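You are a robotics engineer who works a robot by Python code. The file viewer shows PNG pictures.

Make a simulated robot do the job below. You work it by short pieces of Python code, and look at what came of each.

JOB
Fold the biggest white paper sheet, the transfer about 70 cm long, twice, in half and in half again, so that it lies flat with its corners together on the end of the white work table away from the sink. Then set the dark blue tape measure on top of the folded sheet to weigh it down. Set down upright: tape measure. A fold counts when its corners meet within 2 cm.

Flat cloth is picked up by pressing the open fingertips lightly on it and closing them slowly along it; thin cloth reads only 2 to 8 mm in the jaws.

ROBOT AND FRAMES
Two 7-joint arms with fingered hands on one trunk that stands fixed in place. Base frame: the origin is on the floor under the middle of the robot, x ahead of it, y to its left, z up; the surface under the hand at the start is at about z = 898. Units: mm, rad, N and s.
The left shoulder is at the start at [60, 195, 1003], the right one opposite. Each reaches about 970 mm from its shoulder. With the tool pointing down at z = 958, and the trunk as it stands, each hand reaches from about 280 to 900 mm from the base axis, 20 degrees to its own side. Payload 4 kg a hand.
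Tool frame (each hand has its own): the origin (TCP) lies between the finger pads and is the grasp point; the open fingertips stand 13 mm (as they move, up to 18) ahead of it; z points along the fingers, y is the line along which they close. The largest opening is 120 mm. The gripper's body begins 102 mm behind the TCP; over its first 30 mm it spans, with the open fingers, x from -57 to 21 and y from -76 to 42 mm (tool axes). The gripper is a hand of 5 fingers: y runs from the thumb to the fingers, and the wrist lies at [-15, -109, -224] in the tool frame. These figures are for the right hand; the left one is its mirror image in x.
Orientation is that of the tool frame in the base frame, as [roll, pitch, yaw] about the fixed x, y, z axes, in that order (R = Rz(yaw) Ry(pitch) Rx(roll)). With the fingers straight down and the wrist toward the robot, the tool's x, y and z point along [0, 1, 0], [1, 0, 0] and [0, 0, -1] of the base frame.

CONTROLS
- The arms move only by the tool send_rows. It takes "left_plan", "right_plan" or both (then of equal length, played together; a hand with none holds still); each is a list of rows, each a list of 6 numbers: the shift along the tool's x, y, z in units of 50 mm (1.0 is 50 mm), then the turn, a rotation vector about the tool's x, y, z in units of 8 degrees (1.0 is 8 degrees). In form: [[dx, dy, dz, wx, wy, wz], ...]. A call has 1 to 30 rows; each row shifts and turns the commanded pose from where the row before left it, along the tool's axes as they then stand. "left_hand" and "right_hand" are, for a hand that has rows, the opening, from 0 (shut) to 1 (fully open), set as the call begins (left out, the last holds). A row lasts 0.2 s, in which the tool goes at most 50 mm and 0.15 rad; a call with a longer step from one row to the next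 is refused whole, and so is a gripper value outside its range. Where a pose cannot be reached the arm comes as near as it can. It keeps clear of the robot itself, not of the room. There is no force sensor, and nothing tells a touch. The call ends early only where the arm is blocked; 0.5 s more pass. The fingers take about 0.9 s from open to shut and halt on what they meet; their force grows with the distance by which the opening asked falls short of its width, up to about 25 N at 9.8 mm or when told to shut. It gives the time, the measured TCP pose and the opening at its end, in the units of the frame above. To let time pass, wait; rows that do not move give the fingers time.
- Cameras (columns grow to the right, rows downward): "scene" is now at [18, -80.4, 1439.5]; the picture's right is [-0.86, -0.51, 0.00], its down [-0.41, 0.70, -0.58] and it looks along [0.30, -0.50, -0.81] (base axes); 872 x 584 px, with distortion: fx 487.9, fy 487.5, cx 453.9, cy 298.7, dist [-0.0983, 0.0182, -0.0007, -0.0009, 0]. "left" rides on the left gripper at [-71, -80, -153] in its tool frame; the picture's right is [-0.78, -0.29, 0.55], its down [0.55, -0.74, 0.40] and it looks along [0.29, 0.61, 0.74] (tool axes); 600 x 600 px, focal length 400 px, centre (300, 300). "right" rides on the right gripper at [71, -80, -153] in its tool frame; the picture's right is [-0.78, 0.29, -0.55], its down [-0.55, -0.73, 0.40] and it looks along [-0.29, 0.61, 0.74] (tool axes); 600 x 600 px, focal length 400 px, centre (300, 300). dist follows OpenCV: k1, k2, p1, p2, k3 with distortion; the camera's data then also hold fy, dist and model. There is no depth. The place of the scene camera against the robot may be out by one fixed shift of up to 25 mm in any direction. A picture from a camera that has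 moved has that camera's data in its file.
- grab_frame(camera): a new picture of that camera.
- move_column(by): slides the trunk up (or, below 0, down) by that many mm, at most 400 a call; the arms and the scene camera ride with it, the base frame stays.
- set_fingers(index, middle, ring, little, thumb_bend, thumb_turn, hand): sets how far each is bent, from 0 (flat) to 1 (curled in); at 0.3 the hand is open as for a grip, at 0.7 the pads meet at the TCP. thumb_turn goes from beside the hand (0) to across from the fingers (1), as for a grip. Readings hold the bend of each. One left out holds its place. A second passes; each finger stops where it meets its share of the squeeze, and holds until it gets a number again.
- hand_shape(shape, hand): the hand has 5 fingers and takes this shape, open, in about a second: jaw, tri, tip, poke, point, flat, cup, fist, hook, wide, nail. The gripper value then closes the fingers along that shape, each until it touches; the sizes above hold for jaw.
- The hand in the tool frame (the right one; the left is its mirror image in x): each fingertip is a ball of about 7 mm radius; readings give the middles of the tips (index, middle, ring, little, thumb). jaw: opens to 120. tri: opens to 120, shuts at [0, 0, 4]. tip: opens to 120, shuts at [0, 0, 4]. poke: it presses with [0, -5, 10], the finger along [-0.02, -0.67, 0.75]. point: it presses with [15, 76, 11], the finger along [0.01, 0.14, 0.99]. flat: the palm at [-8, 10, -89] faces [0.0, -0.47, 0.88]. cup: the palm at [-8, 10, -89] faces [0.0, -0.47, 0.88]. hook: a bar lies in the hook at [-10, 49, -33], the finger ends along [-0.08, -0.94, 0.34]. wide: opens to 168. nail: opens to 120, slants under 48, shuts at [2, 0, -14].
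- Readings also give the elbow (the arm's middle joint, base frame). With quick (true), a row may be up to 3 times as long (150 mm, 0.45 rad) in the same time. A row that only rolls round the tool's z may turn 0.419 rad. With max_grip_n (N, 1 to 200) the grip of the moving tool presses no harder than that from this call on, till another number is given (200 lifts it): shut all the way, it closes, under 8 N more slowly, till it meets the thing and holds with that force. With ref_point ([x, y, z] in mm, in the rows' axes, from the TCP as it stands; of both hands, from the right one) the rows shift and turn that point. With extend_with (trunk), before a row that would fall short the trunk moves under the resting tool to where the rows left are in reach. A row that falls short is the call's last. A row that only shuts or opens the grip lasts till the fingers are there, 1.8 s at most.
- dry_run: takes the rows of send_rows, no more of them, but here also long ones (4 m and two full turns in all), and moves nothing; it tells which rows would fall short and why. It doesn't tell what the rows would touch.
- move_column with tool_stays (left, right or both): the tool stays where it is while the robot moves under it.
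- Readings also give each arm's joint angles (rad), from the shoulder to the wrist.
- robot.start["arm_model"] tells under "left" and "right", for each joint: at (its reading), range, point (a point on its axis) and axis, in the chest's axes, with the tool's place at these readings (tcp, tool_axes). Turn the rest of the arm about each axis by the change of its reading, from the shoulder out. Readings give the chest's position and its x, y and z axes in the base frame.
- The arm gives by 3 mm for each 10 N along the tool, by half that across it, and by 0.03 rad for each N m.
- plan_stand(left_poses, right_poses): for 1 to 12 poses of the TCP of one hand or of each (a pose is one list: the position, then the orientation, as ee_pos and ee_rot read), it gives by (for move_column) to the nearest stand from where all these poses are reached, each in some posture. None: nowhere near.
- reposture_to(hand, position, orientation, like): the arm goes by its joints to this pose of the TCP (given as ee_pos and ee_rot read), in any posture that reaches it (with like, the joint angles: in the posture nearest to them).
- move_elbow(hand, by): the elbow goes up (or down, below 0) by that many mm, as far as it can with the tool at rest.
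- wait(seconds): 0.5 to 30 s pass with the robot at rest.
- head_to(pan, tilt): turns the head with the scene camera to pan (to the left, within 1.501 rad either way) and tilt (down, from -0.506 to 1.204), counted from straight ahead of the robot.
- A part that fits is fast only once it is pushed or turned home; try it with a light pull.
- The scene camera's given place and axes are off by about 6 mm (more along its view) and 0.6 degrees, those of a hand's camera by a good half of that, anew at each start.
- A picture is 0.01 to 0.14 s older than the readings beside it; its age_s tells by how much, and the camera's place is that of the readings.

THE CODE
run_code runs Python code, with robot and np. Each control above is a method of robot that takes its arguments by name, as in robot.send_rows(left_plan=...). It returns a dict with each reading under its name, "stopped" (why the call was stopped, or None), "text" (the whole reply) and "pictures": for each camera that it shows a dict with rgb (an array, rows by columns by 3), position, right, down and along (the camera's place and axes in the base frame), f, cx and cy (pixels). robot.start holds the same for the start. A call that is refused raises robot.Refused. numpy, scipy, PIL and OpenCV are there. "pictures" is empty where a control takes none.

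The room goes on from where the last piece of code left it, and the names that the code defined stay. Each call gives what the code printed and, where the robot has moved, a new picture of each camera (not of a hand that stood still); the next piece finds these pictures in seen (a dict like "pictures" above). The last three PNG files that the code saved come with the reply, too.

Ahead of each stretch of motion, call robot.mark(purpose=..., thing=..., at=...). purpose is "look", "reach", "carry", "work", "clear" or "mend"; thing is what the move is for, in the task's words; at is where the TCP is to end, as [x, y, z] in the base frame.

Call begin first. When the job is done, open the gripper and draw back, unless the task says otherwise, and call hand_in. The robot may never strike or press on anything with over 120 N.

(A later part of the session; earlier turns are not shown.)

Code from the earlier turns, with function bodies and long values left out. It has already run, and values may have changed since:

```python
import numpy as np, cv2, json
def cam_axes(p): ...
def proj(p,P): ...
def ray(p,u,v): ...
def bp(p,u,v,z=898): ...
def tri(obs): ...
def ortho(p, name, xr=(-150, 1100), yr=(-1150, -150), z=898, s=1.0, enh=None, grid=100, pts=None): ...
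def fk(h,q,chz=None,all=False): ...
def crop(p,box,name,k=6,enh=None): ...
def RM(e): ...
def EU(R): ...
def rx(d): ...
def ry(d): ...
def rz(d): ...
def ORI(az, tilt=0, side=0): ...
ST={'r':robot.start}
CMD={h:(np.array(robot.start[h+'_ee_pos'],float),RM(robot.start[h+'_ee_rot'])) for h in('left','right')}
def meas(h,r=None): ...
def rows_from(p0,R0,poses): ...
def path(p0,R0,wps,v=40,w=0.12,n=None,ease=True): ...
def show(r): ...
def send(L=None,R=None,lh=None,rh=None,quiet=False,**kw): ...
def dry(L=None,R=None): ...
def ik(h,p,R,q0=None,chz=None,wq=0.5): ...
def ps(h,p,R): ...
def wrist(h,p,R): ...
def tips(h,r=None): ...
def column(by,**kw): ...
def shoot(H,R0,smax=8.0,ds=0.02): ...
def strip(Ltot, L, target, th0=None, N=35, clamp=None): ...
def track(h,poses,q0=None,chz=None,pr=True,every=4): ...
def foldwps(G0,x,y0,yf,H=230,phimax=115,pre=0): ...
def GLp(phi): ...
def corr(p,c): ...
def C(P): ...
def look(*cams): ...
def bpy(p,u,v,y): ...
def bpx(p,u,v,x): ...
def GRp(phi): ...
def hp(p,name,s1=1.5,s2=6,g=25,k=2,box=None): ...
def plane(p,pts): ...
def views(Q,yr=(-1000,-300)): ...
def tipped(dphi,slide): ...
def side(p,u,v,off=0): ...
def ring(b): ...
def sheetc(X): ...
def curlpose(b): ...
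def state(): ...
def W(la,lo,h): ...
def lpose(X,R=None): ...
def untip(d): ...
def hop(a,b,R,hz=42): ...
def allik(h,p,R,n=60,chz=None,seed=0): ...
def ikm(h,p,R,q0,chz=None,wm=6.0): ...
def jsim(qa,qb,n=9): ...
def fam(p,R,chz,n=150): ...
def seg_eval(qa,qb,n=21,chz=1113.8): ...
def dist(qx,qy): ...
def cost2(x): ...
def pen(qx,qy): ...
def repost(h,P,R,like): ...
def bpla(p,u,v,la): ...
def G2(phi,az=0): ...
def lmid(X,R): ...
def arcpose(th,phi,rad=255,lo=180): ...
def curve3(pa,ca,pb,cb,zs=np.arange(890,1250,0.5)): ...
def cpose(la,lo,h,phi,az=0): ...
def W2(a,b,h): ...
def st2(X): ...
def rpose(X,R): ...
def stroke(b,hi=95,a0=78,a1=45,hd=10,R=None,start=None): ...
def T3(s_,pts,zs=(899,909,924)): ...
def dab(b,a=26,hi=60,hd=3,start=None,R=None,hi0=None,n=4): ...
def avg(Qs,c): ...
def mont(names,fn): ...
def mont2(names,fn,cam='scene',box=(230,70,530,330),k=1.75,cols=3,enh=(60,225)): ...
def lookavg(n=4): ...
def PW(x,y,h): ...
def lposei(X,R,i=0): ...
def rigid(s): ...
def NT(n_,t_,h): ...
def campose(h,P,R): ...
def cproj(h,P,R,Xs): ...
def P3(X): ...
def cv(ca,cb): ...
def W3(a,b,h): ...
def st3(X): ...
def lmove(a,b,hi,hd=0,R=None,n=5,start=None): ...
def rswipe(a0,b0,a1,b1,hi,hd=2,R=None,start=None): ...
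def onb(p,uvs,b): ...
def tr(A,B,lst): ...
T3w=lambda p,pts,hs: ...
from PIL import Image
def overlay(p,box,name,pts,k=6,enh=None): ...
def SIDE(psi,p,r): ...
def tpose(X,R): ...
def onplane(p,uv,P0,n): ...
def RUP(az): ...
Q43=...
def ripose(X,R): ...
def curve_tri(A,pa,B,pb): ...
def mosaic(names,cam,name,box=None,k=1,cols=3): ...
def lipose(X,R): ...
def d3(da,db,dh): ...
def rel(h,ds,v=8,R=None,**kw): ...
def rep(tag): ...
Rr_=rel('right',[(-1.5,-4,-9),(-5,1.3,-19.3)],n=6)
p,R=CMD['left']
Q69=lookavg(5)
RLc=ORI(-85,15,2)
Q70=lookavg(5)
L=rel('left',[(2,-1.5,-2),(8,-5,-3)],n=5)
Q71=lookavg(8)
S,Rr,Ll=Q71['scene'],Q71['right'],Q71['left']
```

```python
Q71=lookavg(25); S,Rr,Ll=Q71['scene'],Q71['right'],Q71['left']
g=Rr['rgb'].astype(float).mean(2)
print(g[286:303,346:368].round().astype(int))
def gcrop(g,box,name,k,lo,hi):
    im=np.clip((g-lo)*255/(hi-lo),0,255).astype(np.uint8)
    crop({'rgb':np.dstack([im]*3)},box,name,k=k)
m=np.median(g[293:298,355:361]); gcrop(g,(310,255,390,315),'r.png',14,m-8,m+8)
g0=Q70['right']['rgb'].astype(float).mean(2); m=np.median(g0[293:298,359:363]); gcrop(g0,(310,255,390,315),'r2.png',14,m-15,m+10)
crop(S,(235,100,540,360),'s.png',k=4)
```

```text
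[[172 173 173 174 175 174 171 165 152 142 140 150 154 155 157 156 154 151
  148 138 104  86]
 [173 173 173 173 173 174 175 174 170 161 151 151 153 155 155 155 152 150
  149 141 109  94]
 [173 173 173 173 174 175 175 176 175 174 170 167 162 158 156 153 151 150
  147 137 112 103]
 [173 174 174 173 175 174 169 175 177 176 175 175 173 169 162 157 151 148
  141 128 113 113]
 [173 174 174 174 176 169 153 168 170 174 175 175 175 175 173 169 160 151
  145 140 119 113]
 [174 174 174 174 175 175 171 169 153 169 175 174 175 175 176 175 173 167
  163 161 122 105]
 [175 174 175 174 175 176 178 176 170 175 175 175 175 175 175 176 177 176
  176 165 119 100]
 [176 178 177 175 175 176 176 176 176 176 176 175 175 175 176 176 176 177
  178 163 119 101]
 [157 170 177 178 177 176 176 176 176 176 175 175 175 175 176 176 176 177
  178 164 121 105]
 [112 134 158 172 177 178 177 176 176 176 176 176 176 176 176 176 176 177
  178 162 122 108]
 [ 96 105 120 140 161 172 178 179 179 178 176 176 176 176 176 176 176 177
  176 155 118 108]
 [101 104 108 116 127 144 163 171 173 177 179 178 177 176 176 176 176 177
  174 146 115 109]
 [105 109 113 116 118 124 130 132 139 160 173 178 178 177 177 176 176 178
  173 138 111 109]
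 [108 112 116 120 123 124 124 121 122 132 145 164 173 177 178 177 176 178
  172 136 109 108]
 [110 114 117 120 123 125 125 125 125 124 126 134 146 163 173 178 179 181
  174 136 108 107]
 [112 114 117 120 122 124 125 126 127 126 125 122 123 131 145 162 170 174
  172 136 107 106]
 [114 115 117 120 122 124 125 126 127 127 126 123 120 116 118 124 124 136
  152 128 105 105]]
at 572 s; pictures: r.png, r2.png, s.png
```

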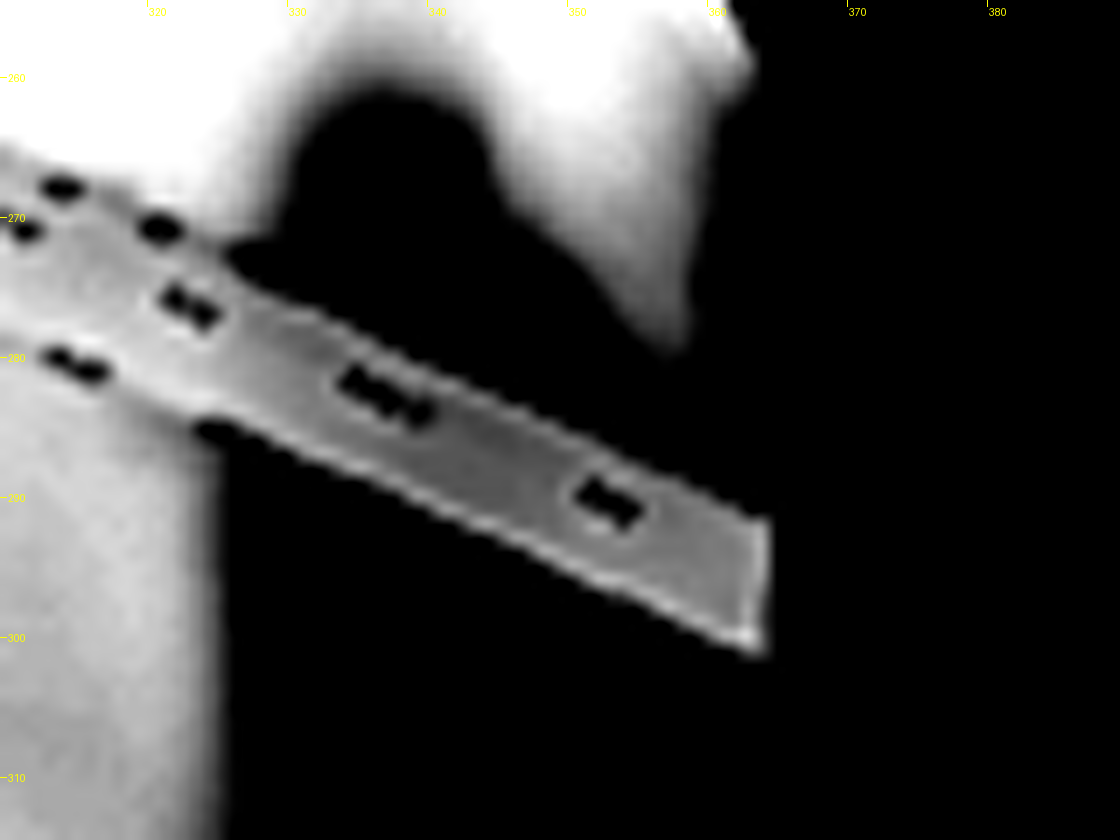

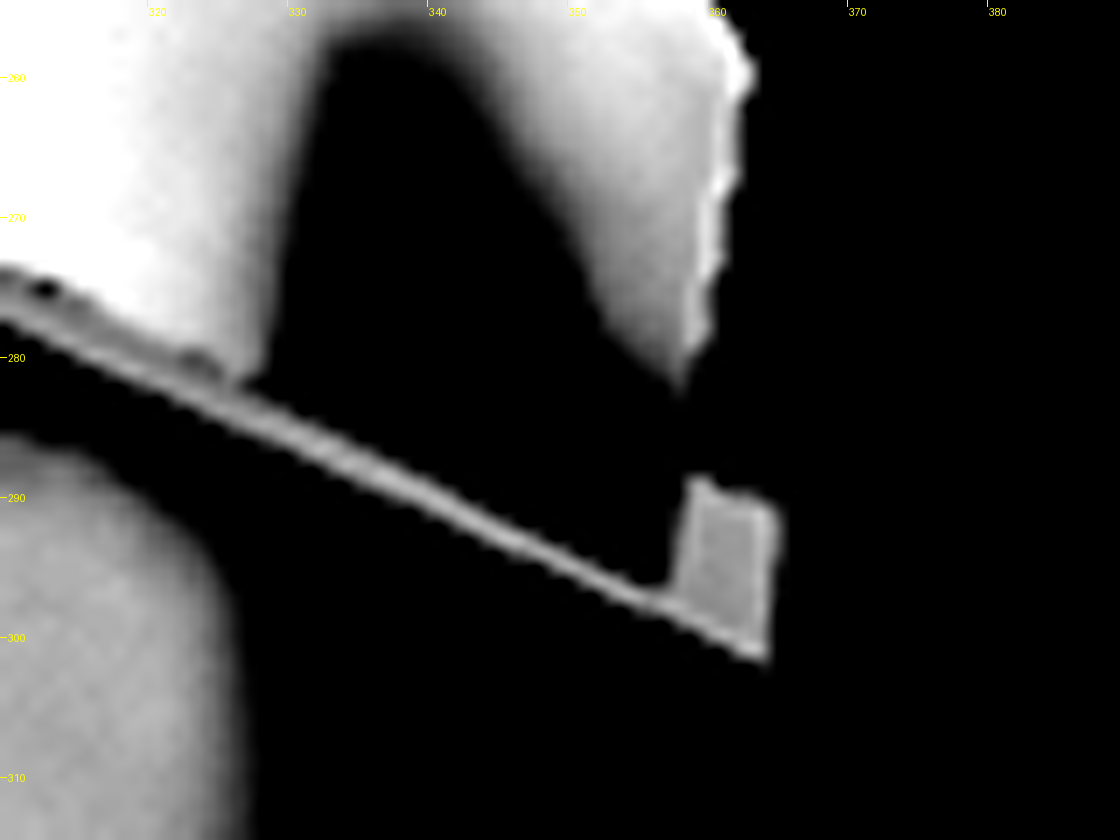

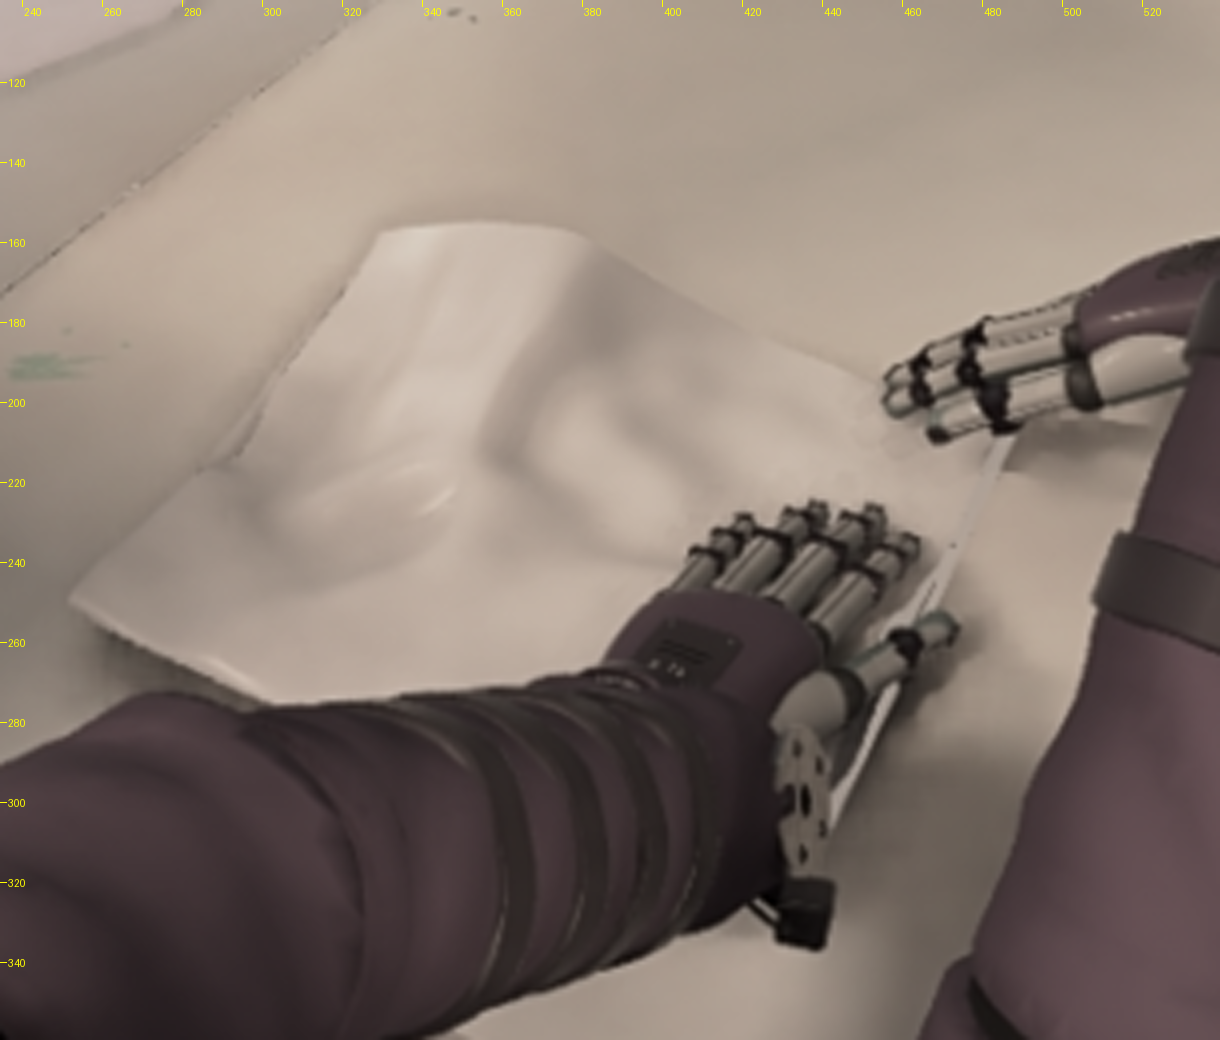

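```python
L=rel('left',[(0,0,-7.5)],n=3)
robot.mark(purpose='work',thing='paper sheet',at=L[-1][0].tolist())
r=send(L=L,quiet=True)
RT=ORI(10,0); PT=np.array([227.,-783,1040])
p,R=CMD['right']
Rr_=path(p,R,[(p+d3(3,-4.5,10),R),(p+d3(3,-3,45),R),(p+d3(15,5,100),ORI(3,-2,4)),(PT,RT)],v=30)
print(dry(R=Rr_)[:300])
robot.mark(purpose='reach',thing='tape measure',at=PT.tolist())
r=send(R=Rr_,quiet=True)
r=robot.hand_shape(shape='jaw',hand='right'); ST['r']=r; show(r)
rep('')
Q72=lookavg(8); S,Rr,Ll=Q72['scene'],Q72['right'],Q72['left']
Image.fromarray(Rr['rgb']).resize((1200,1200),Image.BICUBIC).save('r.png')
crop(S,(235,100,560,360),'s.png',k=4)
```

```text
every row is in reach
right fingertips at the last pose, as now bent (base frame): [[340.0, -751.0, 1066.0], [355.0, -772.0, 1060.0], [323.0, -797.0, 1046.0], [326.0, -823.0, 1076.0], [294.0, -725.0, 1093.0]]
left [ 309.2 -491.1  847.2] [ 2.865 -0.033  0.099] w 45.9 err [ 1.5 -0.1  6.6] 0.8 q [-1.08  1.29  0.17  1.48 -0.01 -0.18 -0.41] elb [ 218.  -78. 1286.]
right [ 224.4 -784.5 1040.7] [-3.139 -0.005  1.747] w 113.8 err [-2.6 -1.5  0.7] 0.3 q [ 1.51  0.44  0.25  1.03  0.46  1.33 -1.62] elb [  83. -469. 1348.]
clock 576.4 chest [1.3, -3.3, 1121.9] stopped None
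 [0.0, 0.0, 0.0, 0.0, 0.34, 0.0] [0.29, 0.29, 0.29, 0.27, 0.34, 0.9]
[[167.4, 317.1, 6.2], [183.2, 296.1, 5.7], [173.2, 272.0, 5.4], [146.0, 248.7, 13.7], [117.2, 349.1, 18.0]]
[[331.0, 362.6, 136.5], [347.8, 362.9, 136.3], [364.0, 360.5, 141.9], [381.3, 359.3, 161.2], [327.2, 489.6, 138.2]]
at 576 s; pictures: scene, right, left, r.png, s.png
```

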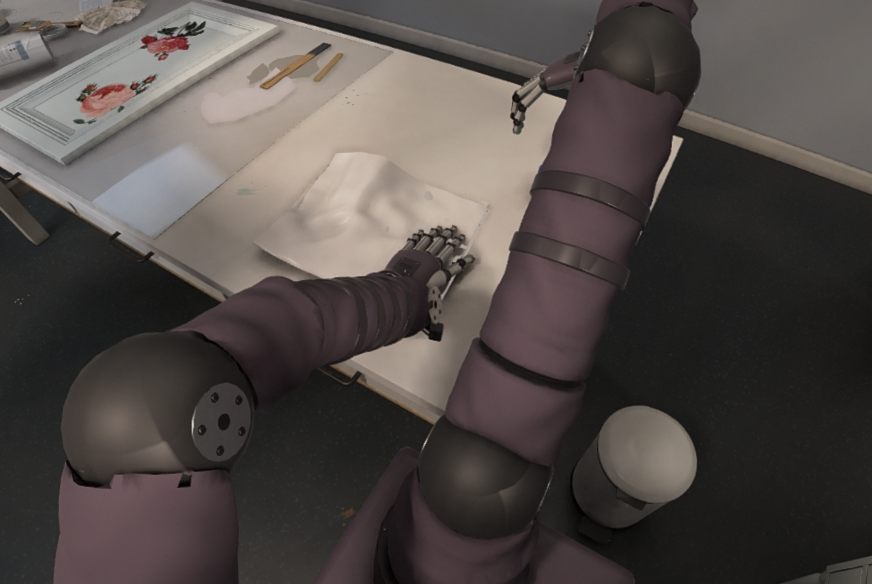

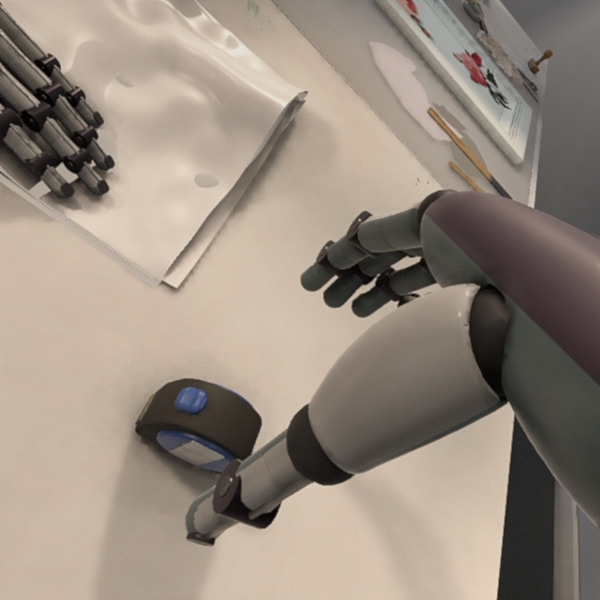

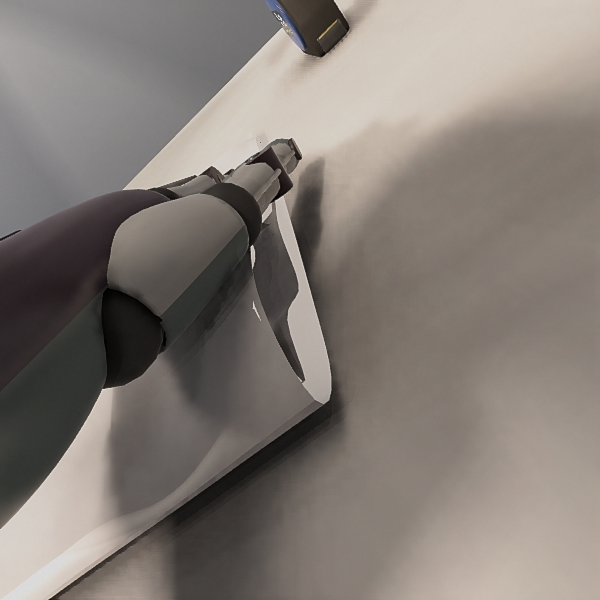

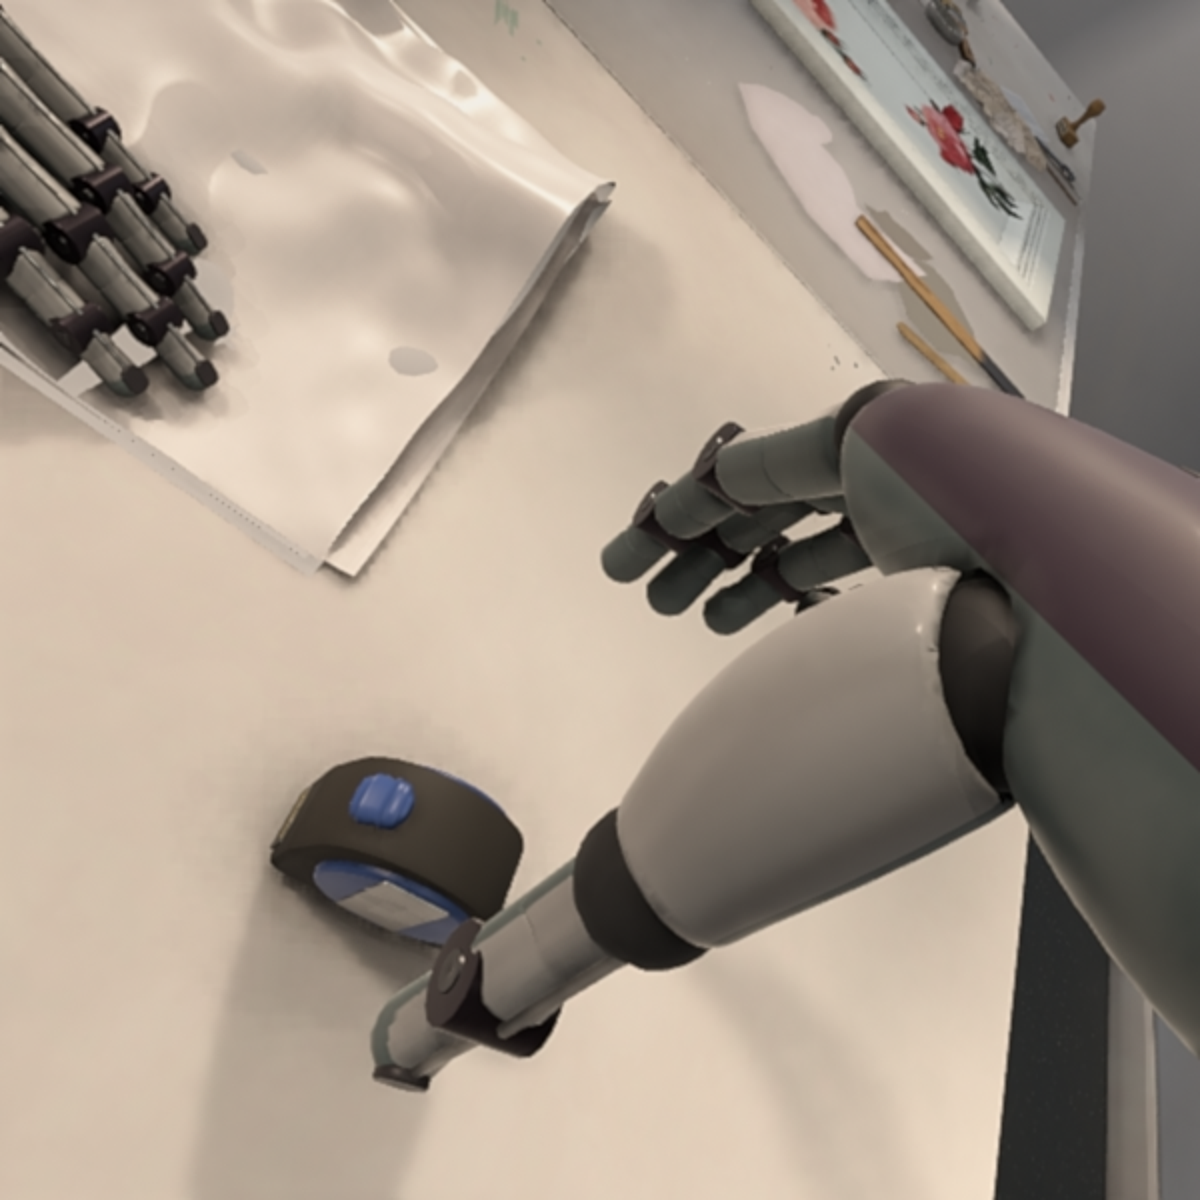

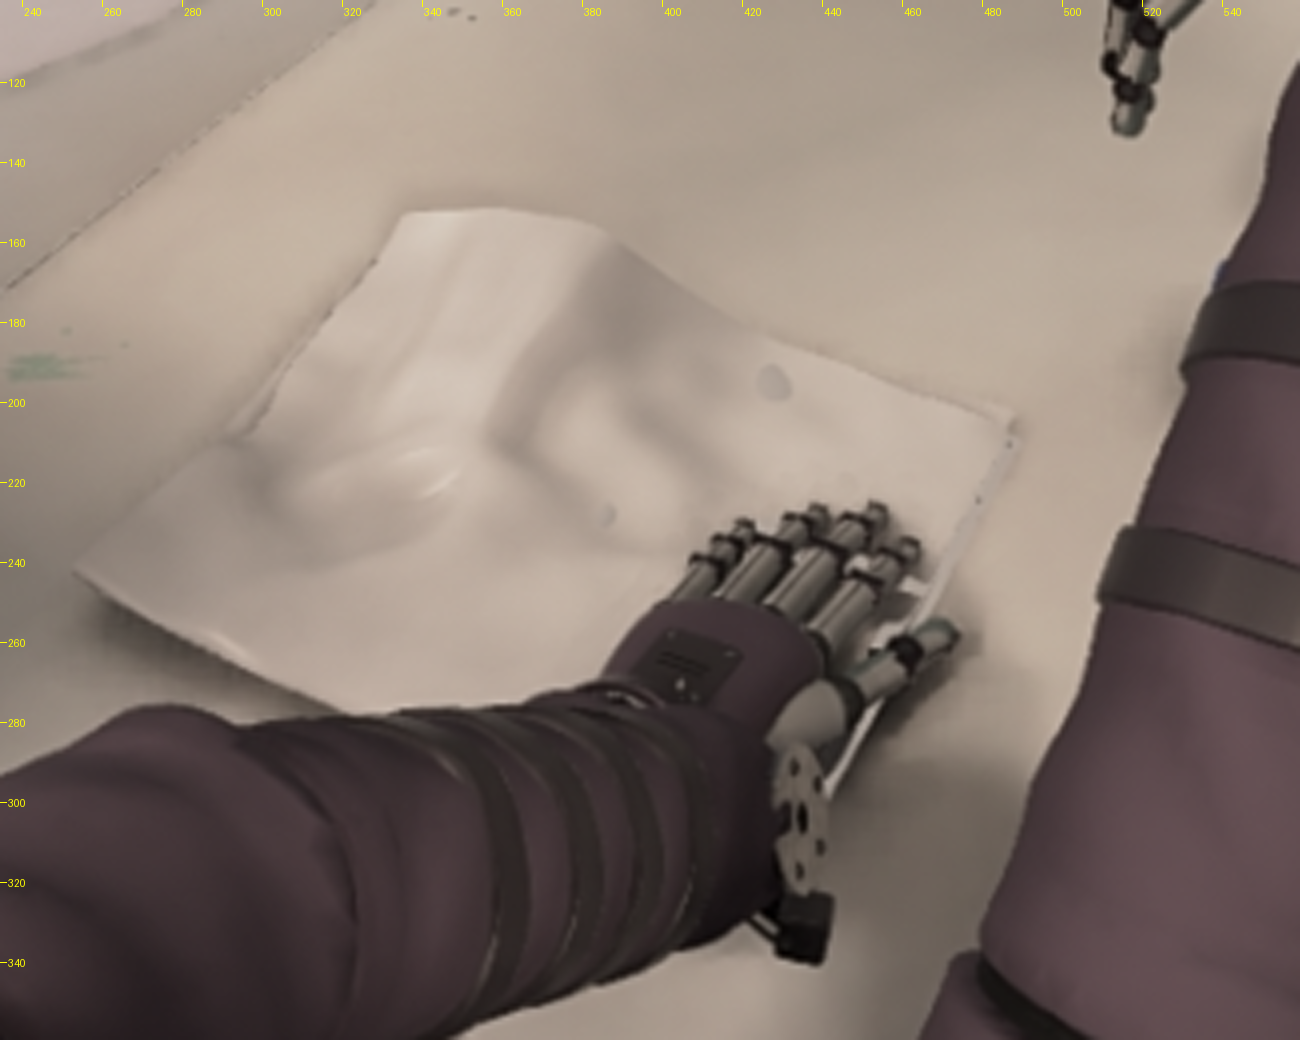

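```python
Q72=lookavg(15); S,Rr,Ll=Q72['scene'],Q72['right'],Q72['left']
crop(Rr,(120,235,210,305),'r.png',k=13,enh=(110,215))
crop(Rr,(230,70,330,190),'r2.png',k=9,enh=(60,225))
crop(Rr,(120,360,280,500),'r3.png',k=7)
```

```text
at 576 s; pictures: r.png, r2.png, r3.png
```

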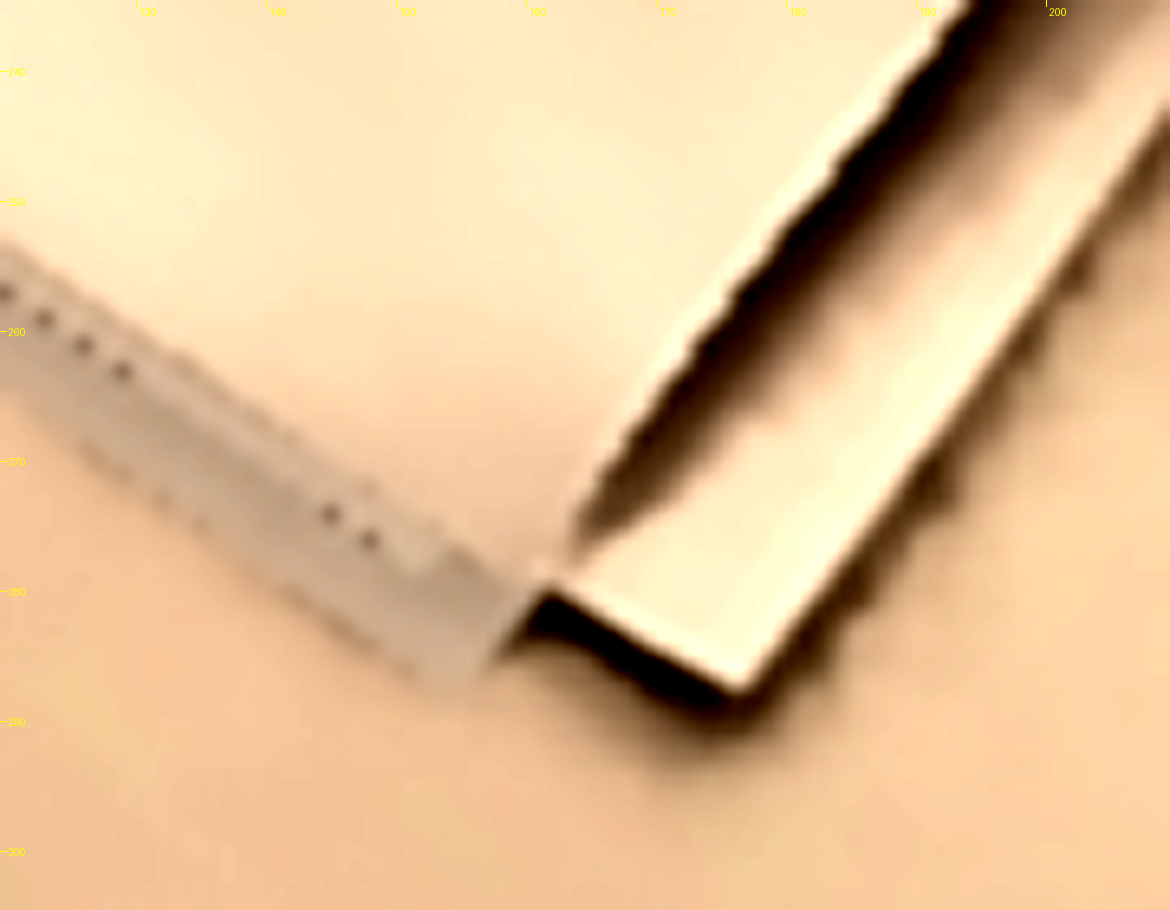

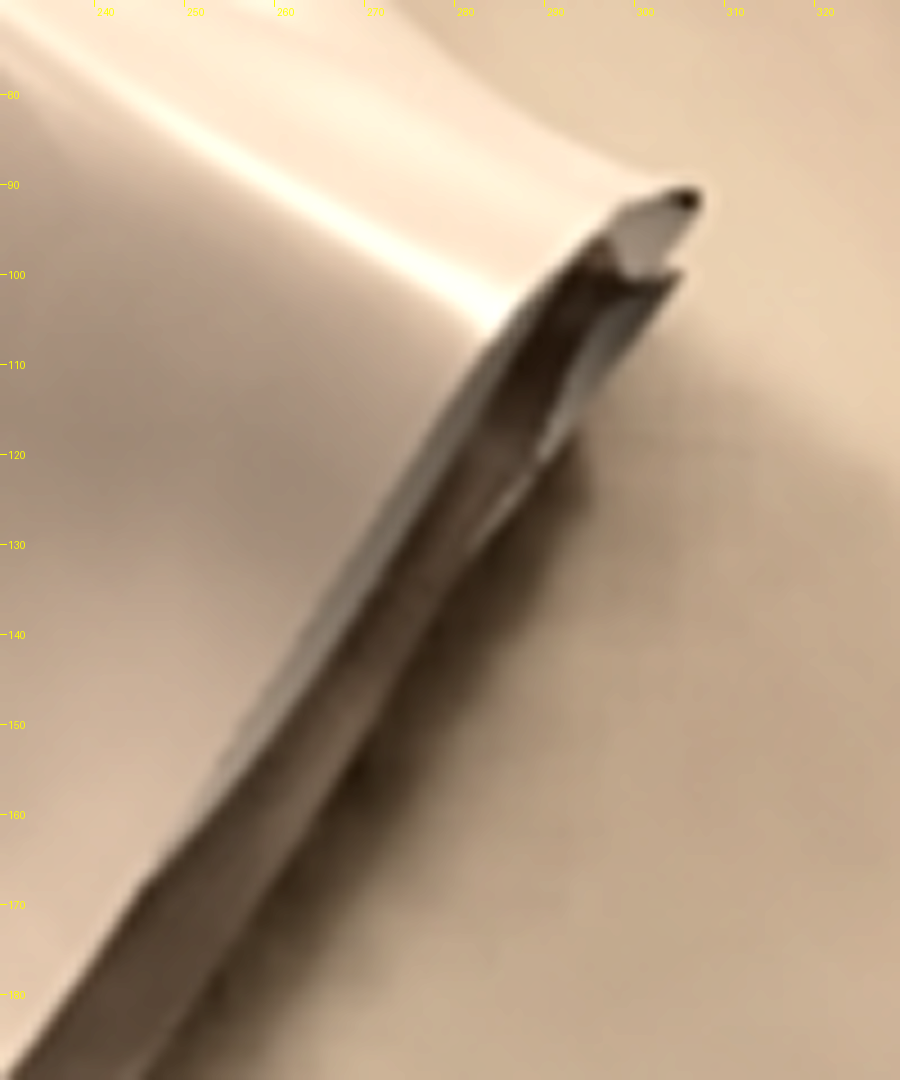

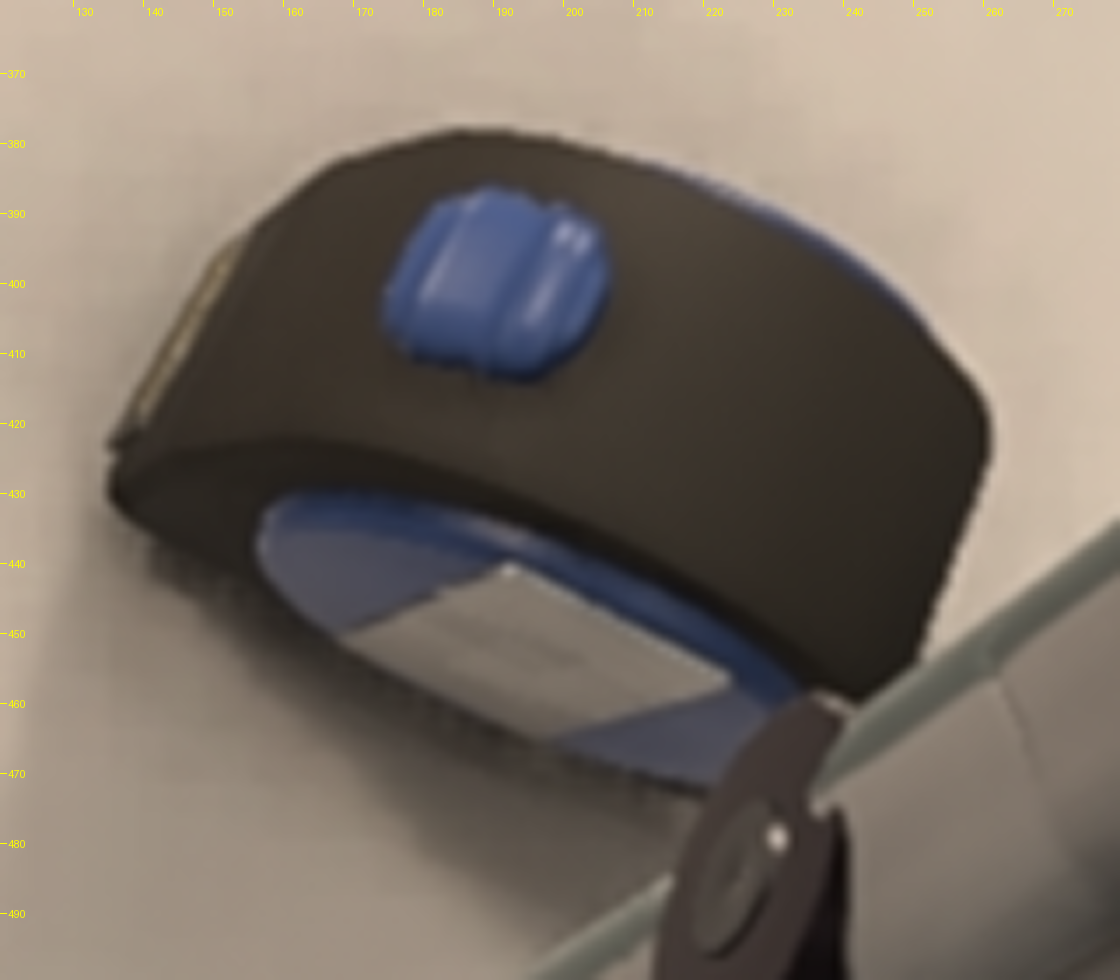

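```python
T3w(Rr,[('B1c',(155,288.5)),('T1c',(176.5,288)),('T2c',(152.5,278.5)),('B2c',(161,281))],[0,2,4,6,8])
tr(S,Rr,[('N2',(335,152.5),(306.5,91))])
T3w(Rr,[('N2',(306.5,91)),('N1',(305.5,99.5))],[10,20,30,40,50,60])
print('open edge B2'); _=curve_tri(S,[(360,151),(383,156),(400,168),(420,182),(450,193)],Rr,[(306,91),(298,93),(284,107),(268,133),(252,158),(245,168),(231,188),(195,235),(164,276)])
print(st3(Rr['position']))
# tape model overlay
def box_pts(c,az,L=69,T=35,H=70,z0=899):
    ea=np.array([np.cos(np.radians(az)),np.sin(np.radians(az)),0]); eb=np.array([-ea[1],ea[0],0]); c=np.array([c[0],c[1],z0])
    P=[]
    for s in (-1,1):
        P+= [('',c+s*eb*T/2+ea*x*L/2) for x in(-1,1)]
        P+= [('',c+s*eb*T/2+ea*np.cos(t)*L/2+[0,0,H/2+np.sin(t)*H/2]) for t in np.linspace(0,np.pi,9)]
    return P
overlay(Rr,(120,360,280,500),'r.png',box_pts((229,-786),-80),k=7)
overlay(Q69['left'],(270,0,380,110),'l.png',box_pts((229,-786),-80),k=8)
```

```text
B1c [[262.0, 342.0, 0.0], [262.0, 344.0, 2.0], [262.0, 345.0, 4.0], [262.0, 346.0, 6.0], [262.0, 347.0, 8.0]]
T1c [[275.0, 331.0, 0.0], [275.0, 333.0, 2.0], [275.0, 334.0, 4.0], [275.0, 335.0, 6.0], [275.0, 336.0, 8.0]]
T2c [[256.0, 336.0, 0.0], [256.0, 337.0, 2.0], [256.0, 338.0, 4.0], [256.0, 339.0, 6.0], [256.0, 341.0, 8.0]]
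B2c [[262.0, 334.0, 0.0], [262.0, 335.0, 2.0], [262.0, 336.0, 4.0], [262.0, 337.0, 6.0], [262.0, 338.0, 8.0]]
N2 [273.   11.5  35.6] [[0.2, 0.6], [0.9, -0.5]]
N2 [[273.0, -35.0, 10.0], [273.0, -16.0, 20.0], [273.0, 3.0, 30.0], [272.0, 22.0, 40.0], [272.0, 42.0, 50.0], [272.0, 61.0, 60.0]]
N1 [[278.0, -16.0, 10.0], [278.0, 2.0, 20.0], [277.0, 21.0, 30.0], [277.0, 39.0, 40.0], [276.0, 58.0, 50.0], [276.0, 77.0, 60.0]]
open edge B2
(360, 151) [267.5  73.9  60.8] 0.4 [301.  92.]
(383, 156) [262.5 125.9  65.9] 0.1 [284. 107.]
(400, 168) [264.3 158.3  45. ] 0.0 [265. 138.]
(420, 182) [265.1 198.   21.3] 0.0 [240. 175.]
(450, 193) [263.8 260.1  13.6] 0.3 [208. 218.]
[267.1 510.3 292.7]
at 576 s; pictures: r.png, l.png
```

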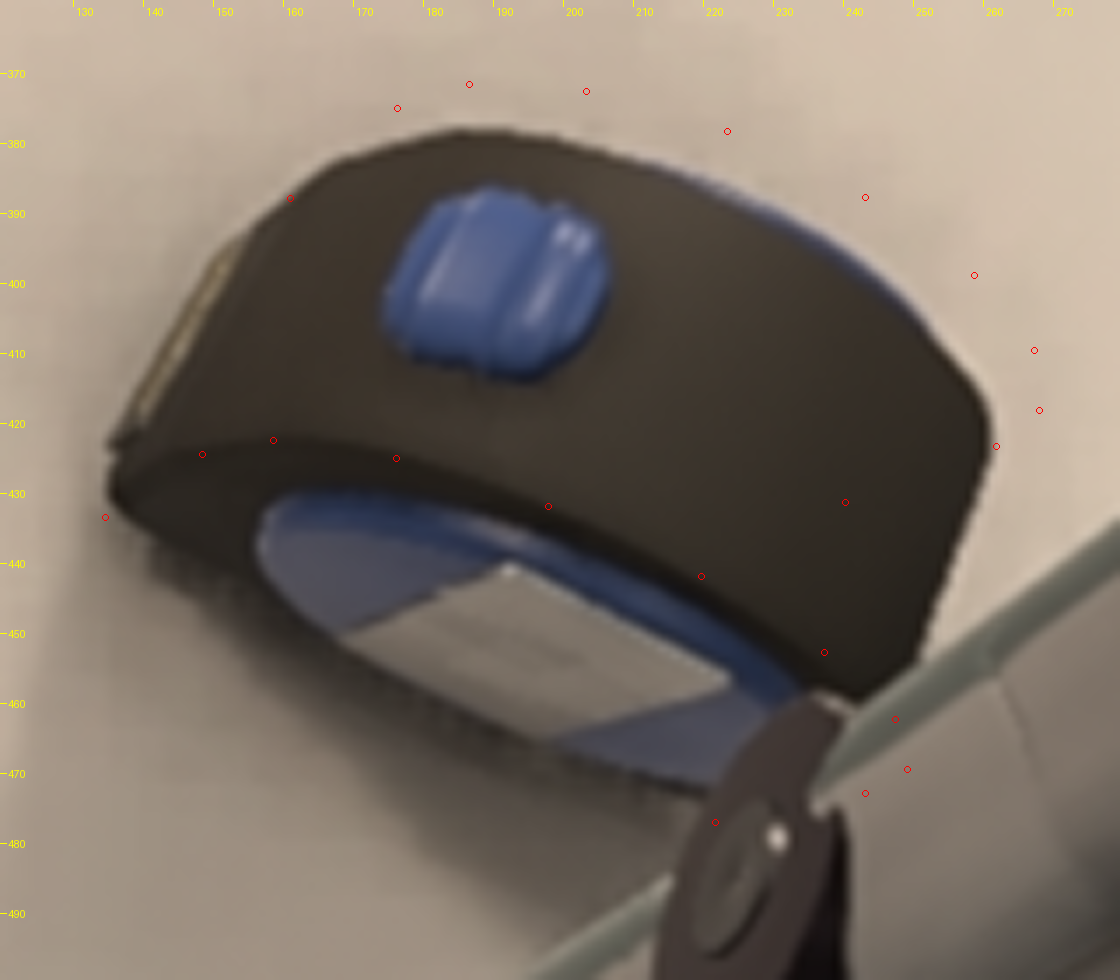

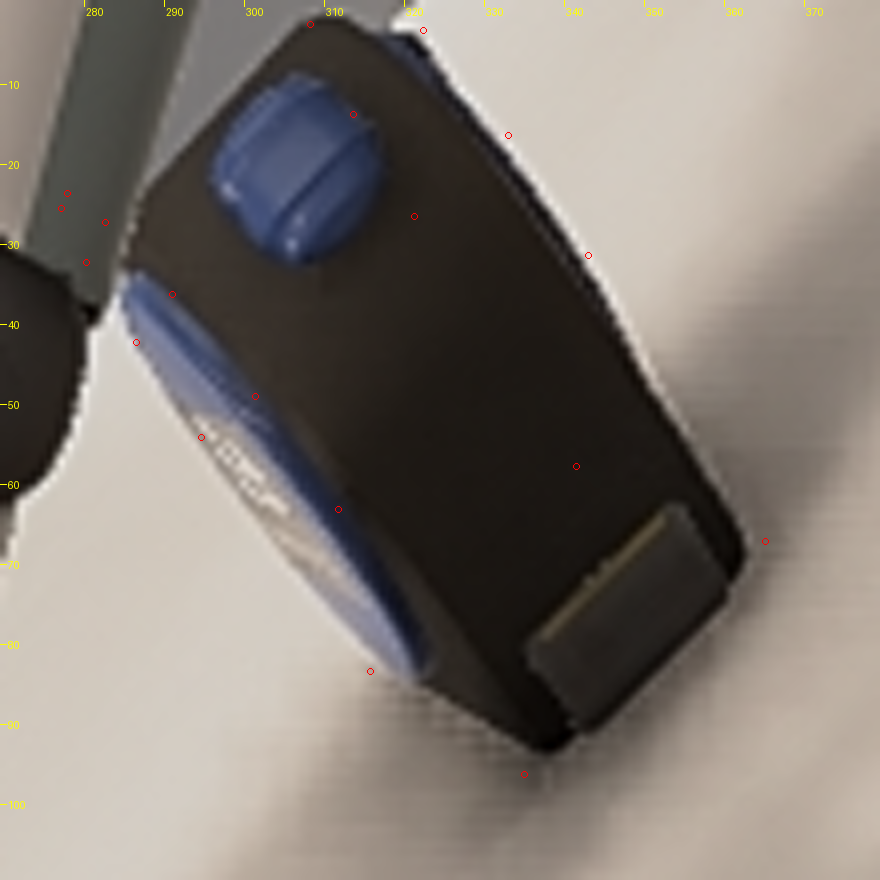

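```python
mosaic(['Q43','Q53','Q56','Q61','Q69','Q72'],'scene','s.png',box=(300,120,500,240),k=3,cols=3)
mosaic(['Q53','Q56','Q61','Q69','Q71','Q68'],'right','r.png',box=(300,0,460,190),k=2.5,cols=3)
crop(Q43['right'],(150,30,330,300),'r2.png',k=4)
```

```text
at 576 s; pictures: s.png, r.png, r2.png
```

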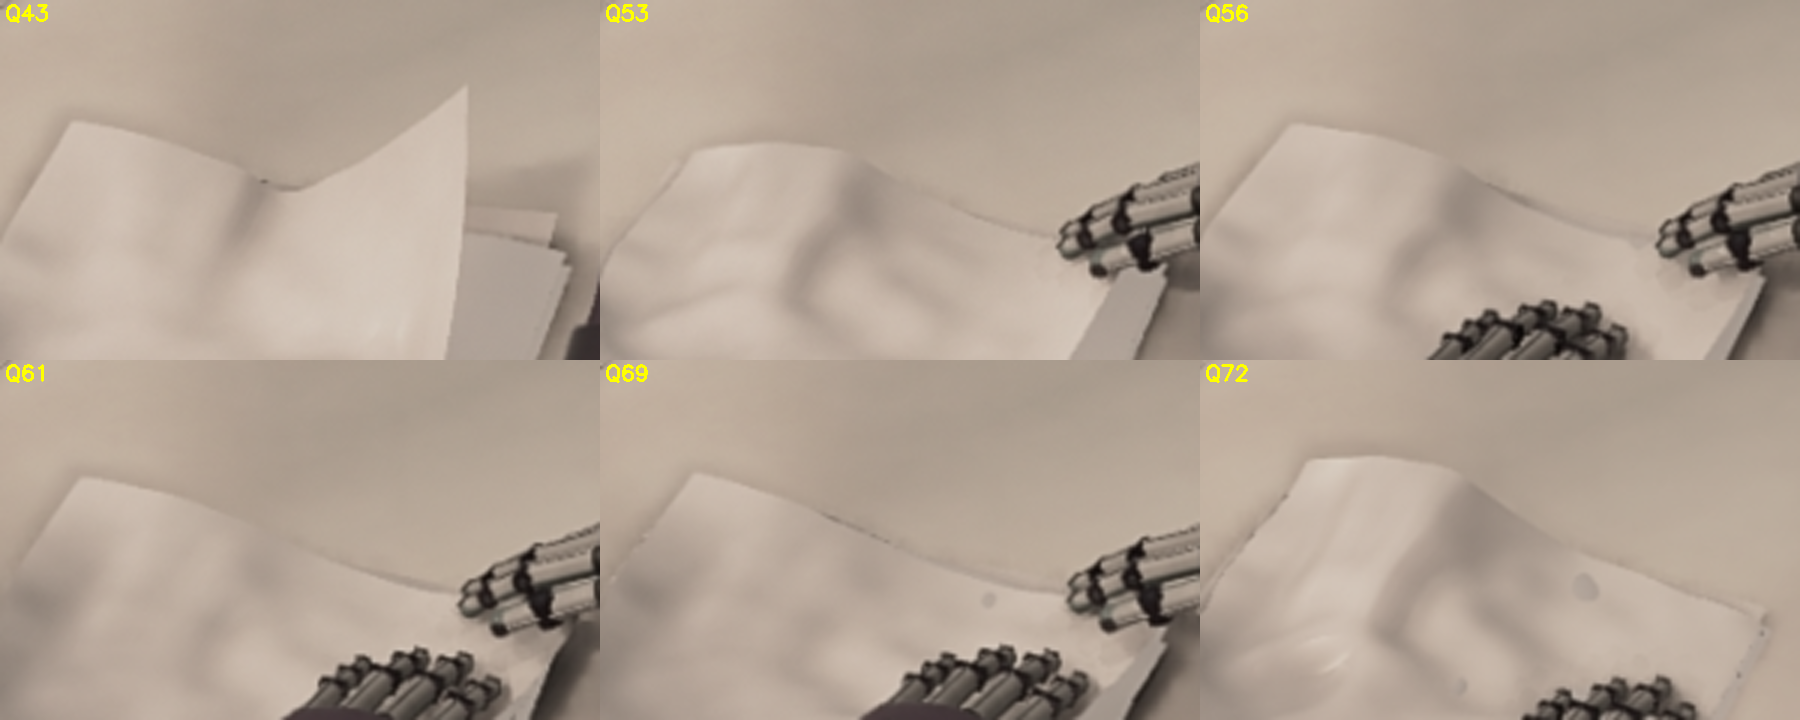

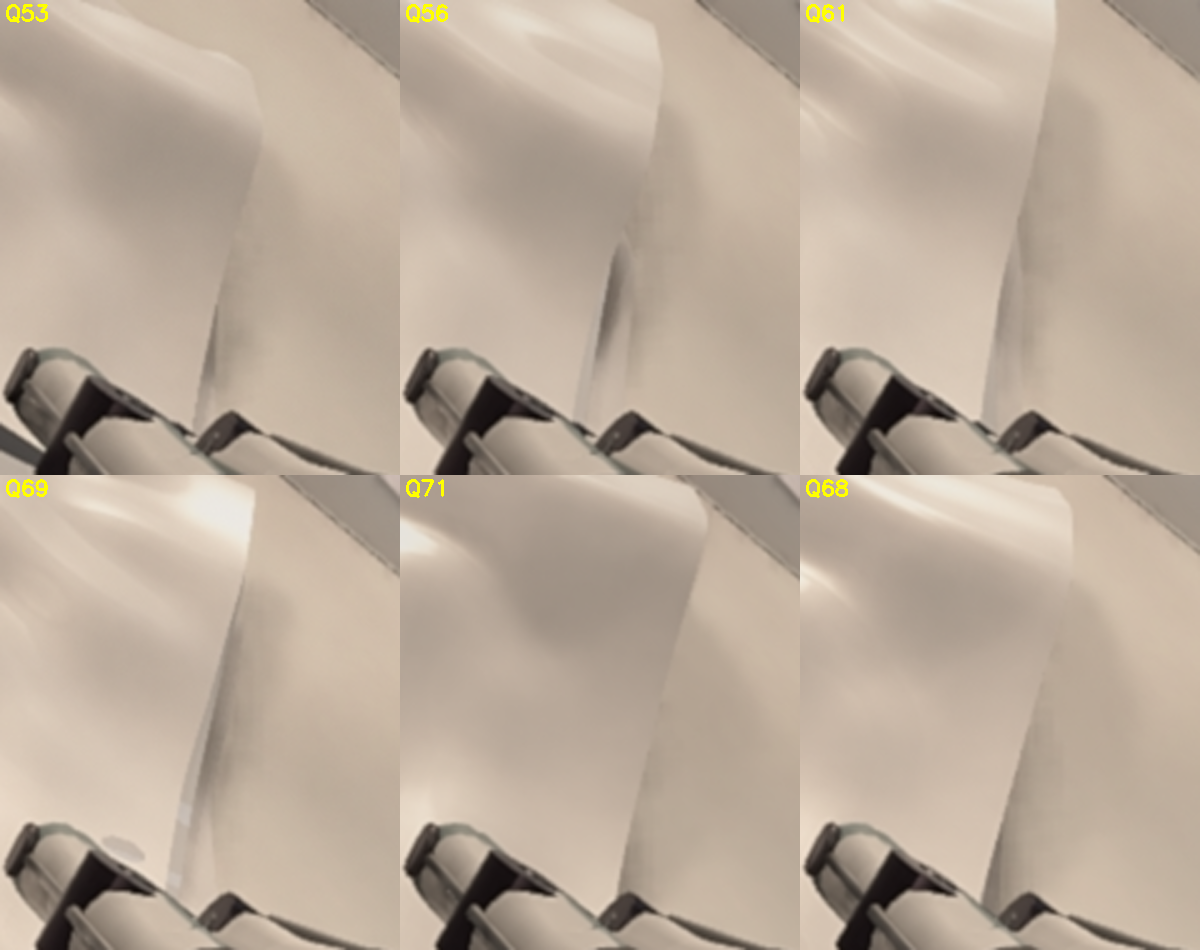

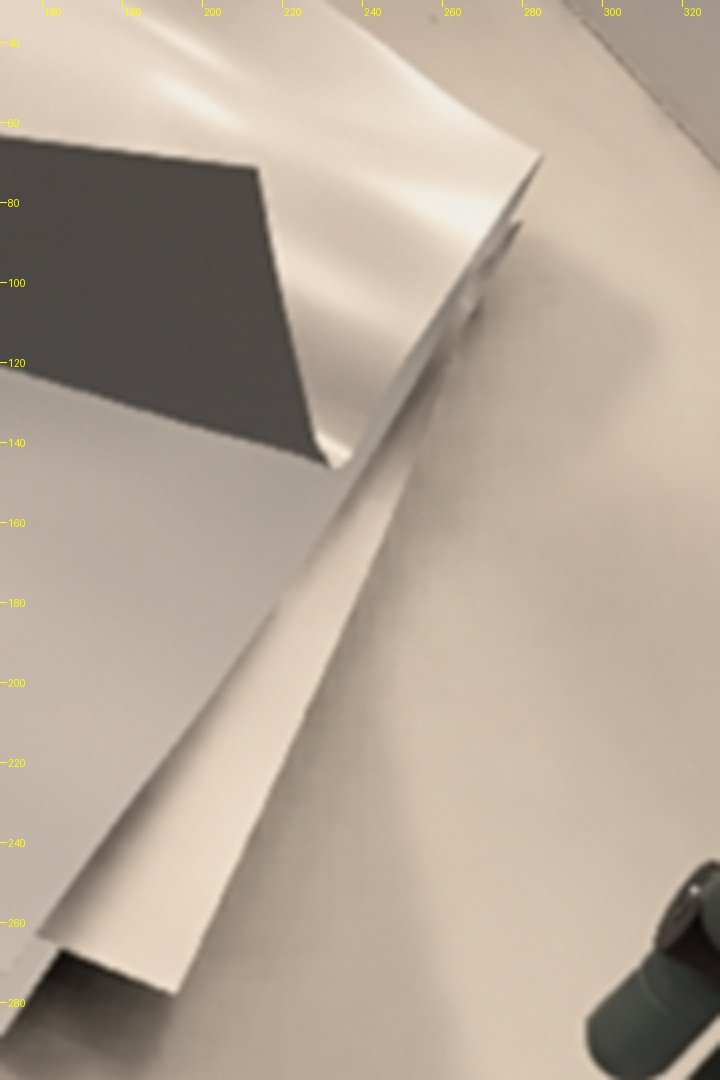

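```python
RP=ORI(-63,0)
Pp=W3(260,337,52)
p,R=CMD['right']
Rr_=path(p,R,[(W3(300,380,125),ORI(-25,0)),(W3(266,343,85),ORI(-55,0)),(Pp,RP)],v=30)
print(len(Rr_),dry(R=Rr_))
```

```text
12 every row is in reach
right fingertips at the last pose, as now bent (base frame): [[339.0, -751.0, 946.0], [324.0, -758.0, 946.0], [310.0, -766.0, 951.0], [297.0, -776.0, 970.0], [279.0, -634.0, 948.0]]
at 576 s; pictures: scene
```

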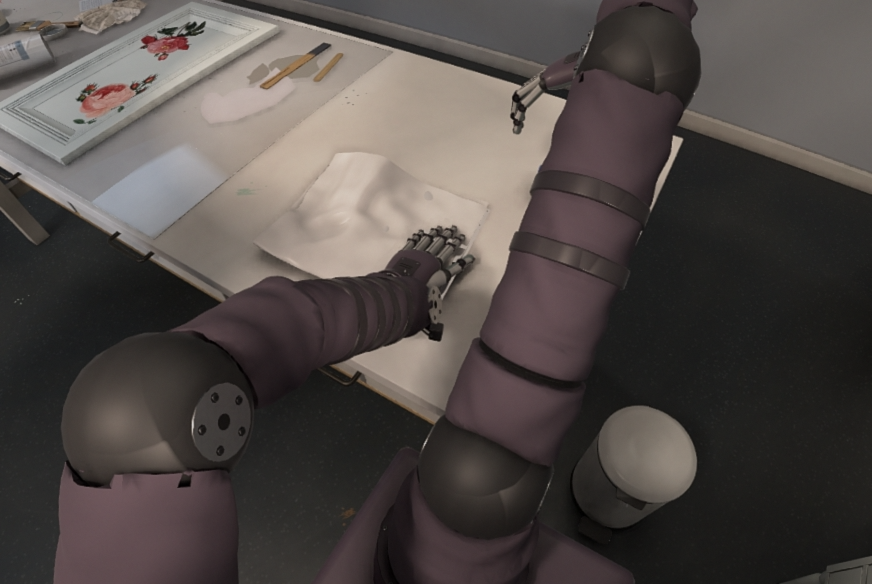

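```python
robot.mark(purpose='reach',thing='paper sheet',at=Pp.tolist())
r=send(R=Rr_,rh=0.31)
rep(''); print(r['right_fingertips'])
Q73=lookavg(8); S,Rr,Ll=Q73['scene'],Q73['right'],Q73['left']
Image.fromarray(Rr['rgb']).resize((1200,1200),Image.BICUBIC).save('r.png')
crop(Ll,(150,20,450,320),'l.png',k=4)
```

```text
left [ 309.3 -491.1  847.1] [ 2.865 -0.033  0.099] w 45.9 err [ 1.6 -0.1  6.5] 0.8 q [-1.08  1.3   0.17  1.47 -0.02 -0.18 -0.41] elb [ 220.  -79. 1286.]
right [ 302.9 -692.6  949.4] [-3.141  0.     0.47 ] w 35.8 err [-0.4 -0.  -1.6] 0.1 q [ 0.05  0.29 -1.03  1.98  0.15  0.06 -0.04] elb [ 177. -345. 1422.]
clock 580.6 chest [1.1, -2.1, 1123.3] stopped None
 [0.0, 0.0, 0.0, 0.0, 0.34, 0.0] [0.58, 0.58, 0.58, 0.58, 0.59, 1.0]
[[167.4, 317.0, 6.1], [182.2, 295.6, 6.1], [173.2, 271.9, 5.3], [146.0, 248.6, 13.6], [117.2, 349.0, 17.9]]
[[282.5, 324.0, 44.8], [288.3, 341.1, 45.3], [292.8, 355.3, 49.9], [300.9, 369.7, 66.3], [234.8, 344.8, 46.4]]
[[6.2, 25.4, 5.6], [-11.8, 26.0, 5.1], [-26.7, 26.2, 0.5], [-42.8, 29.7, -15.9], [0.2, -26.2, 4.0]]
at 581 s; pictures: scene, right, r.png, l.png
```

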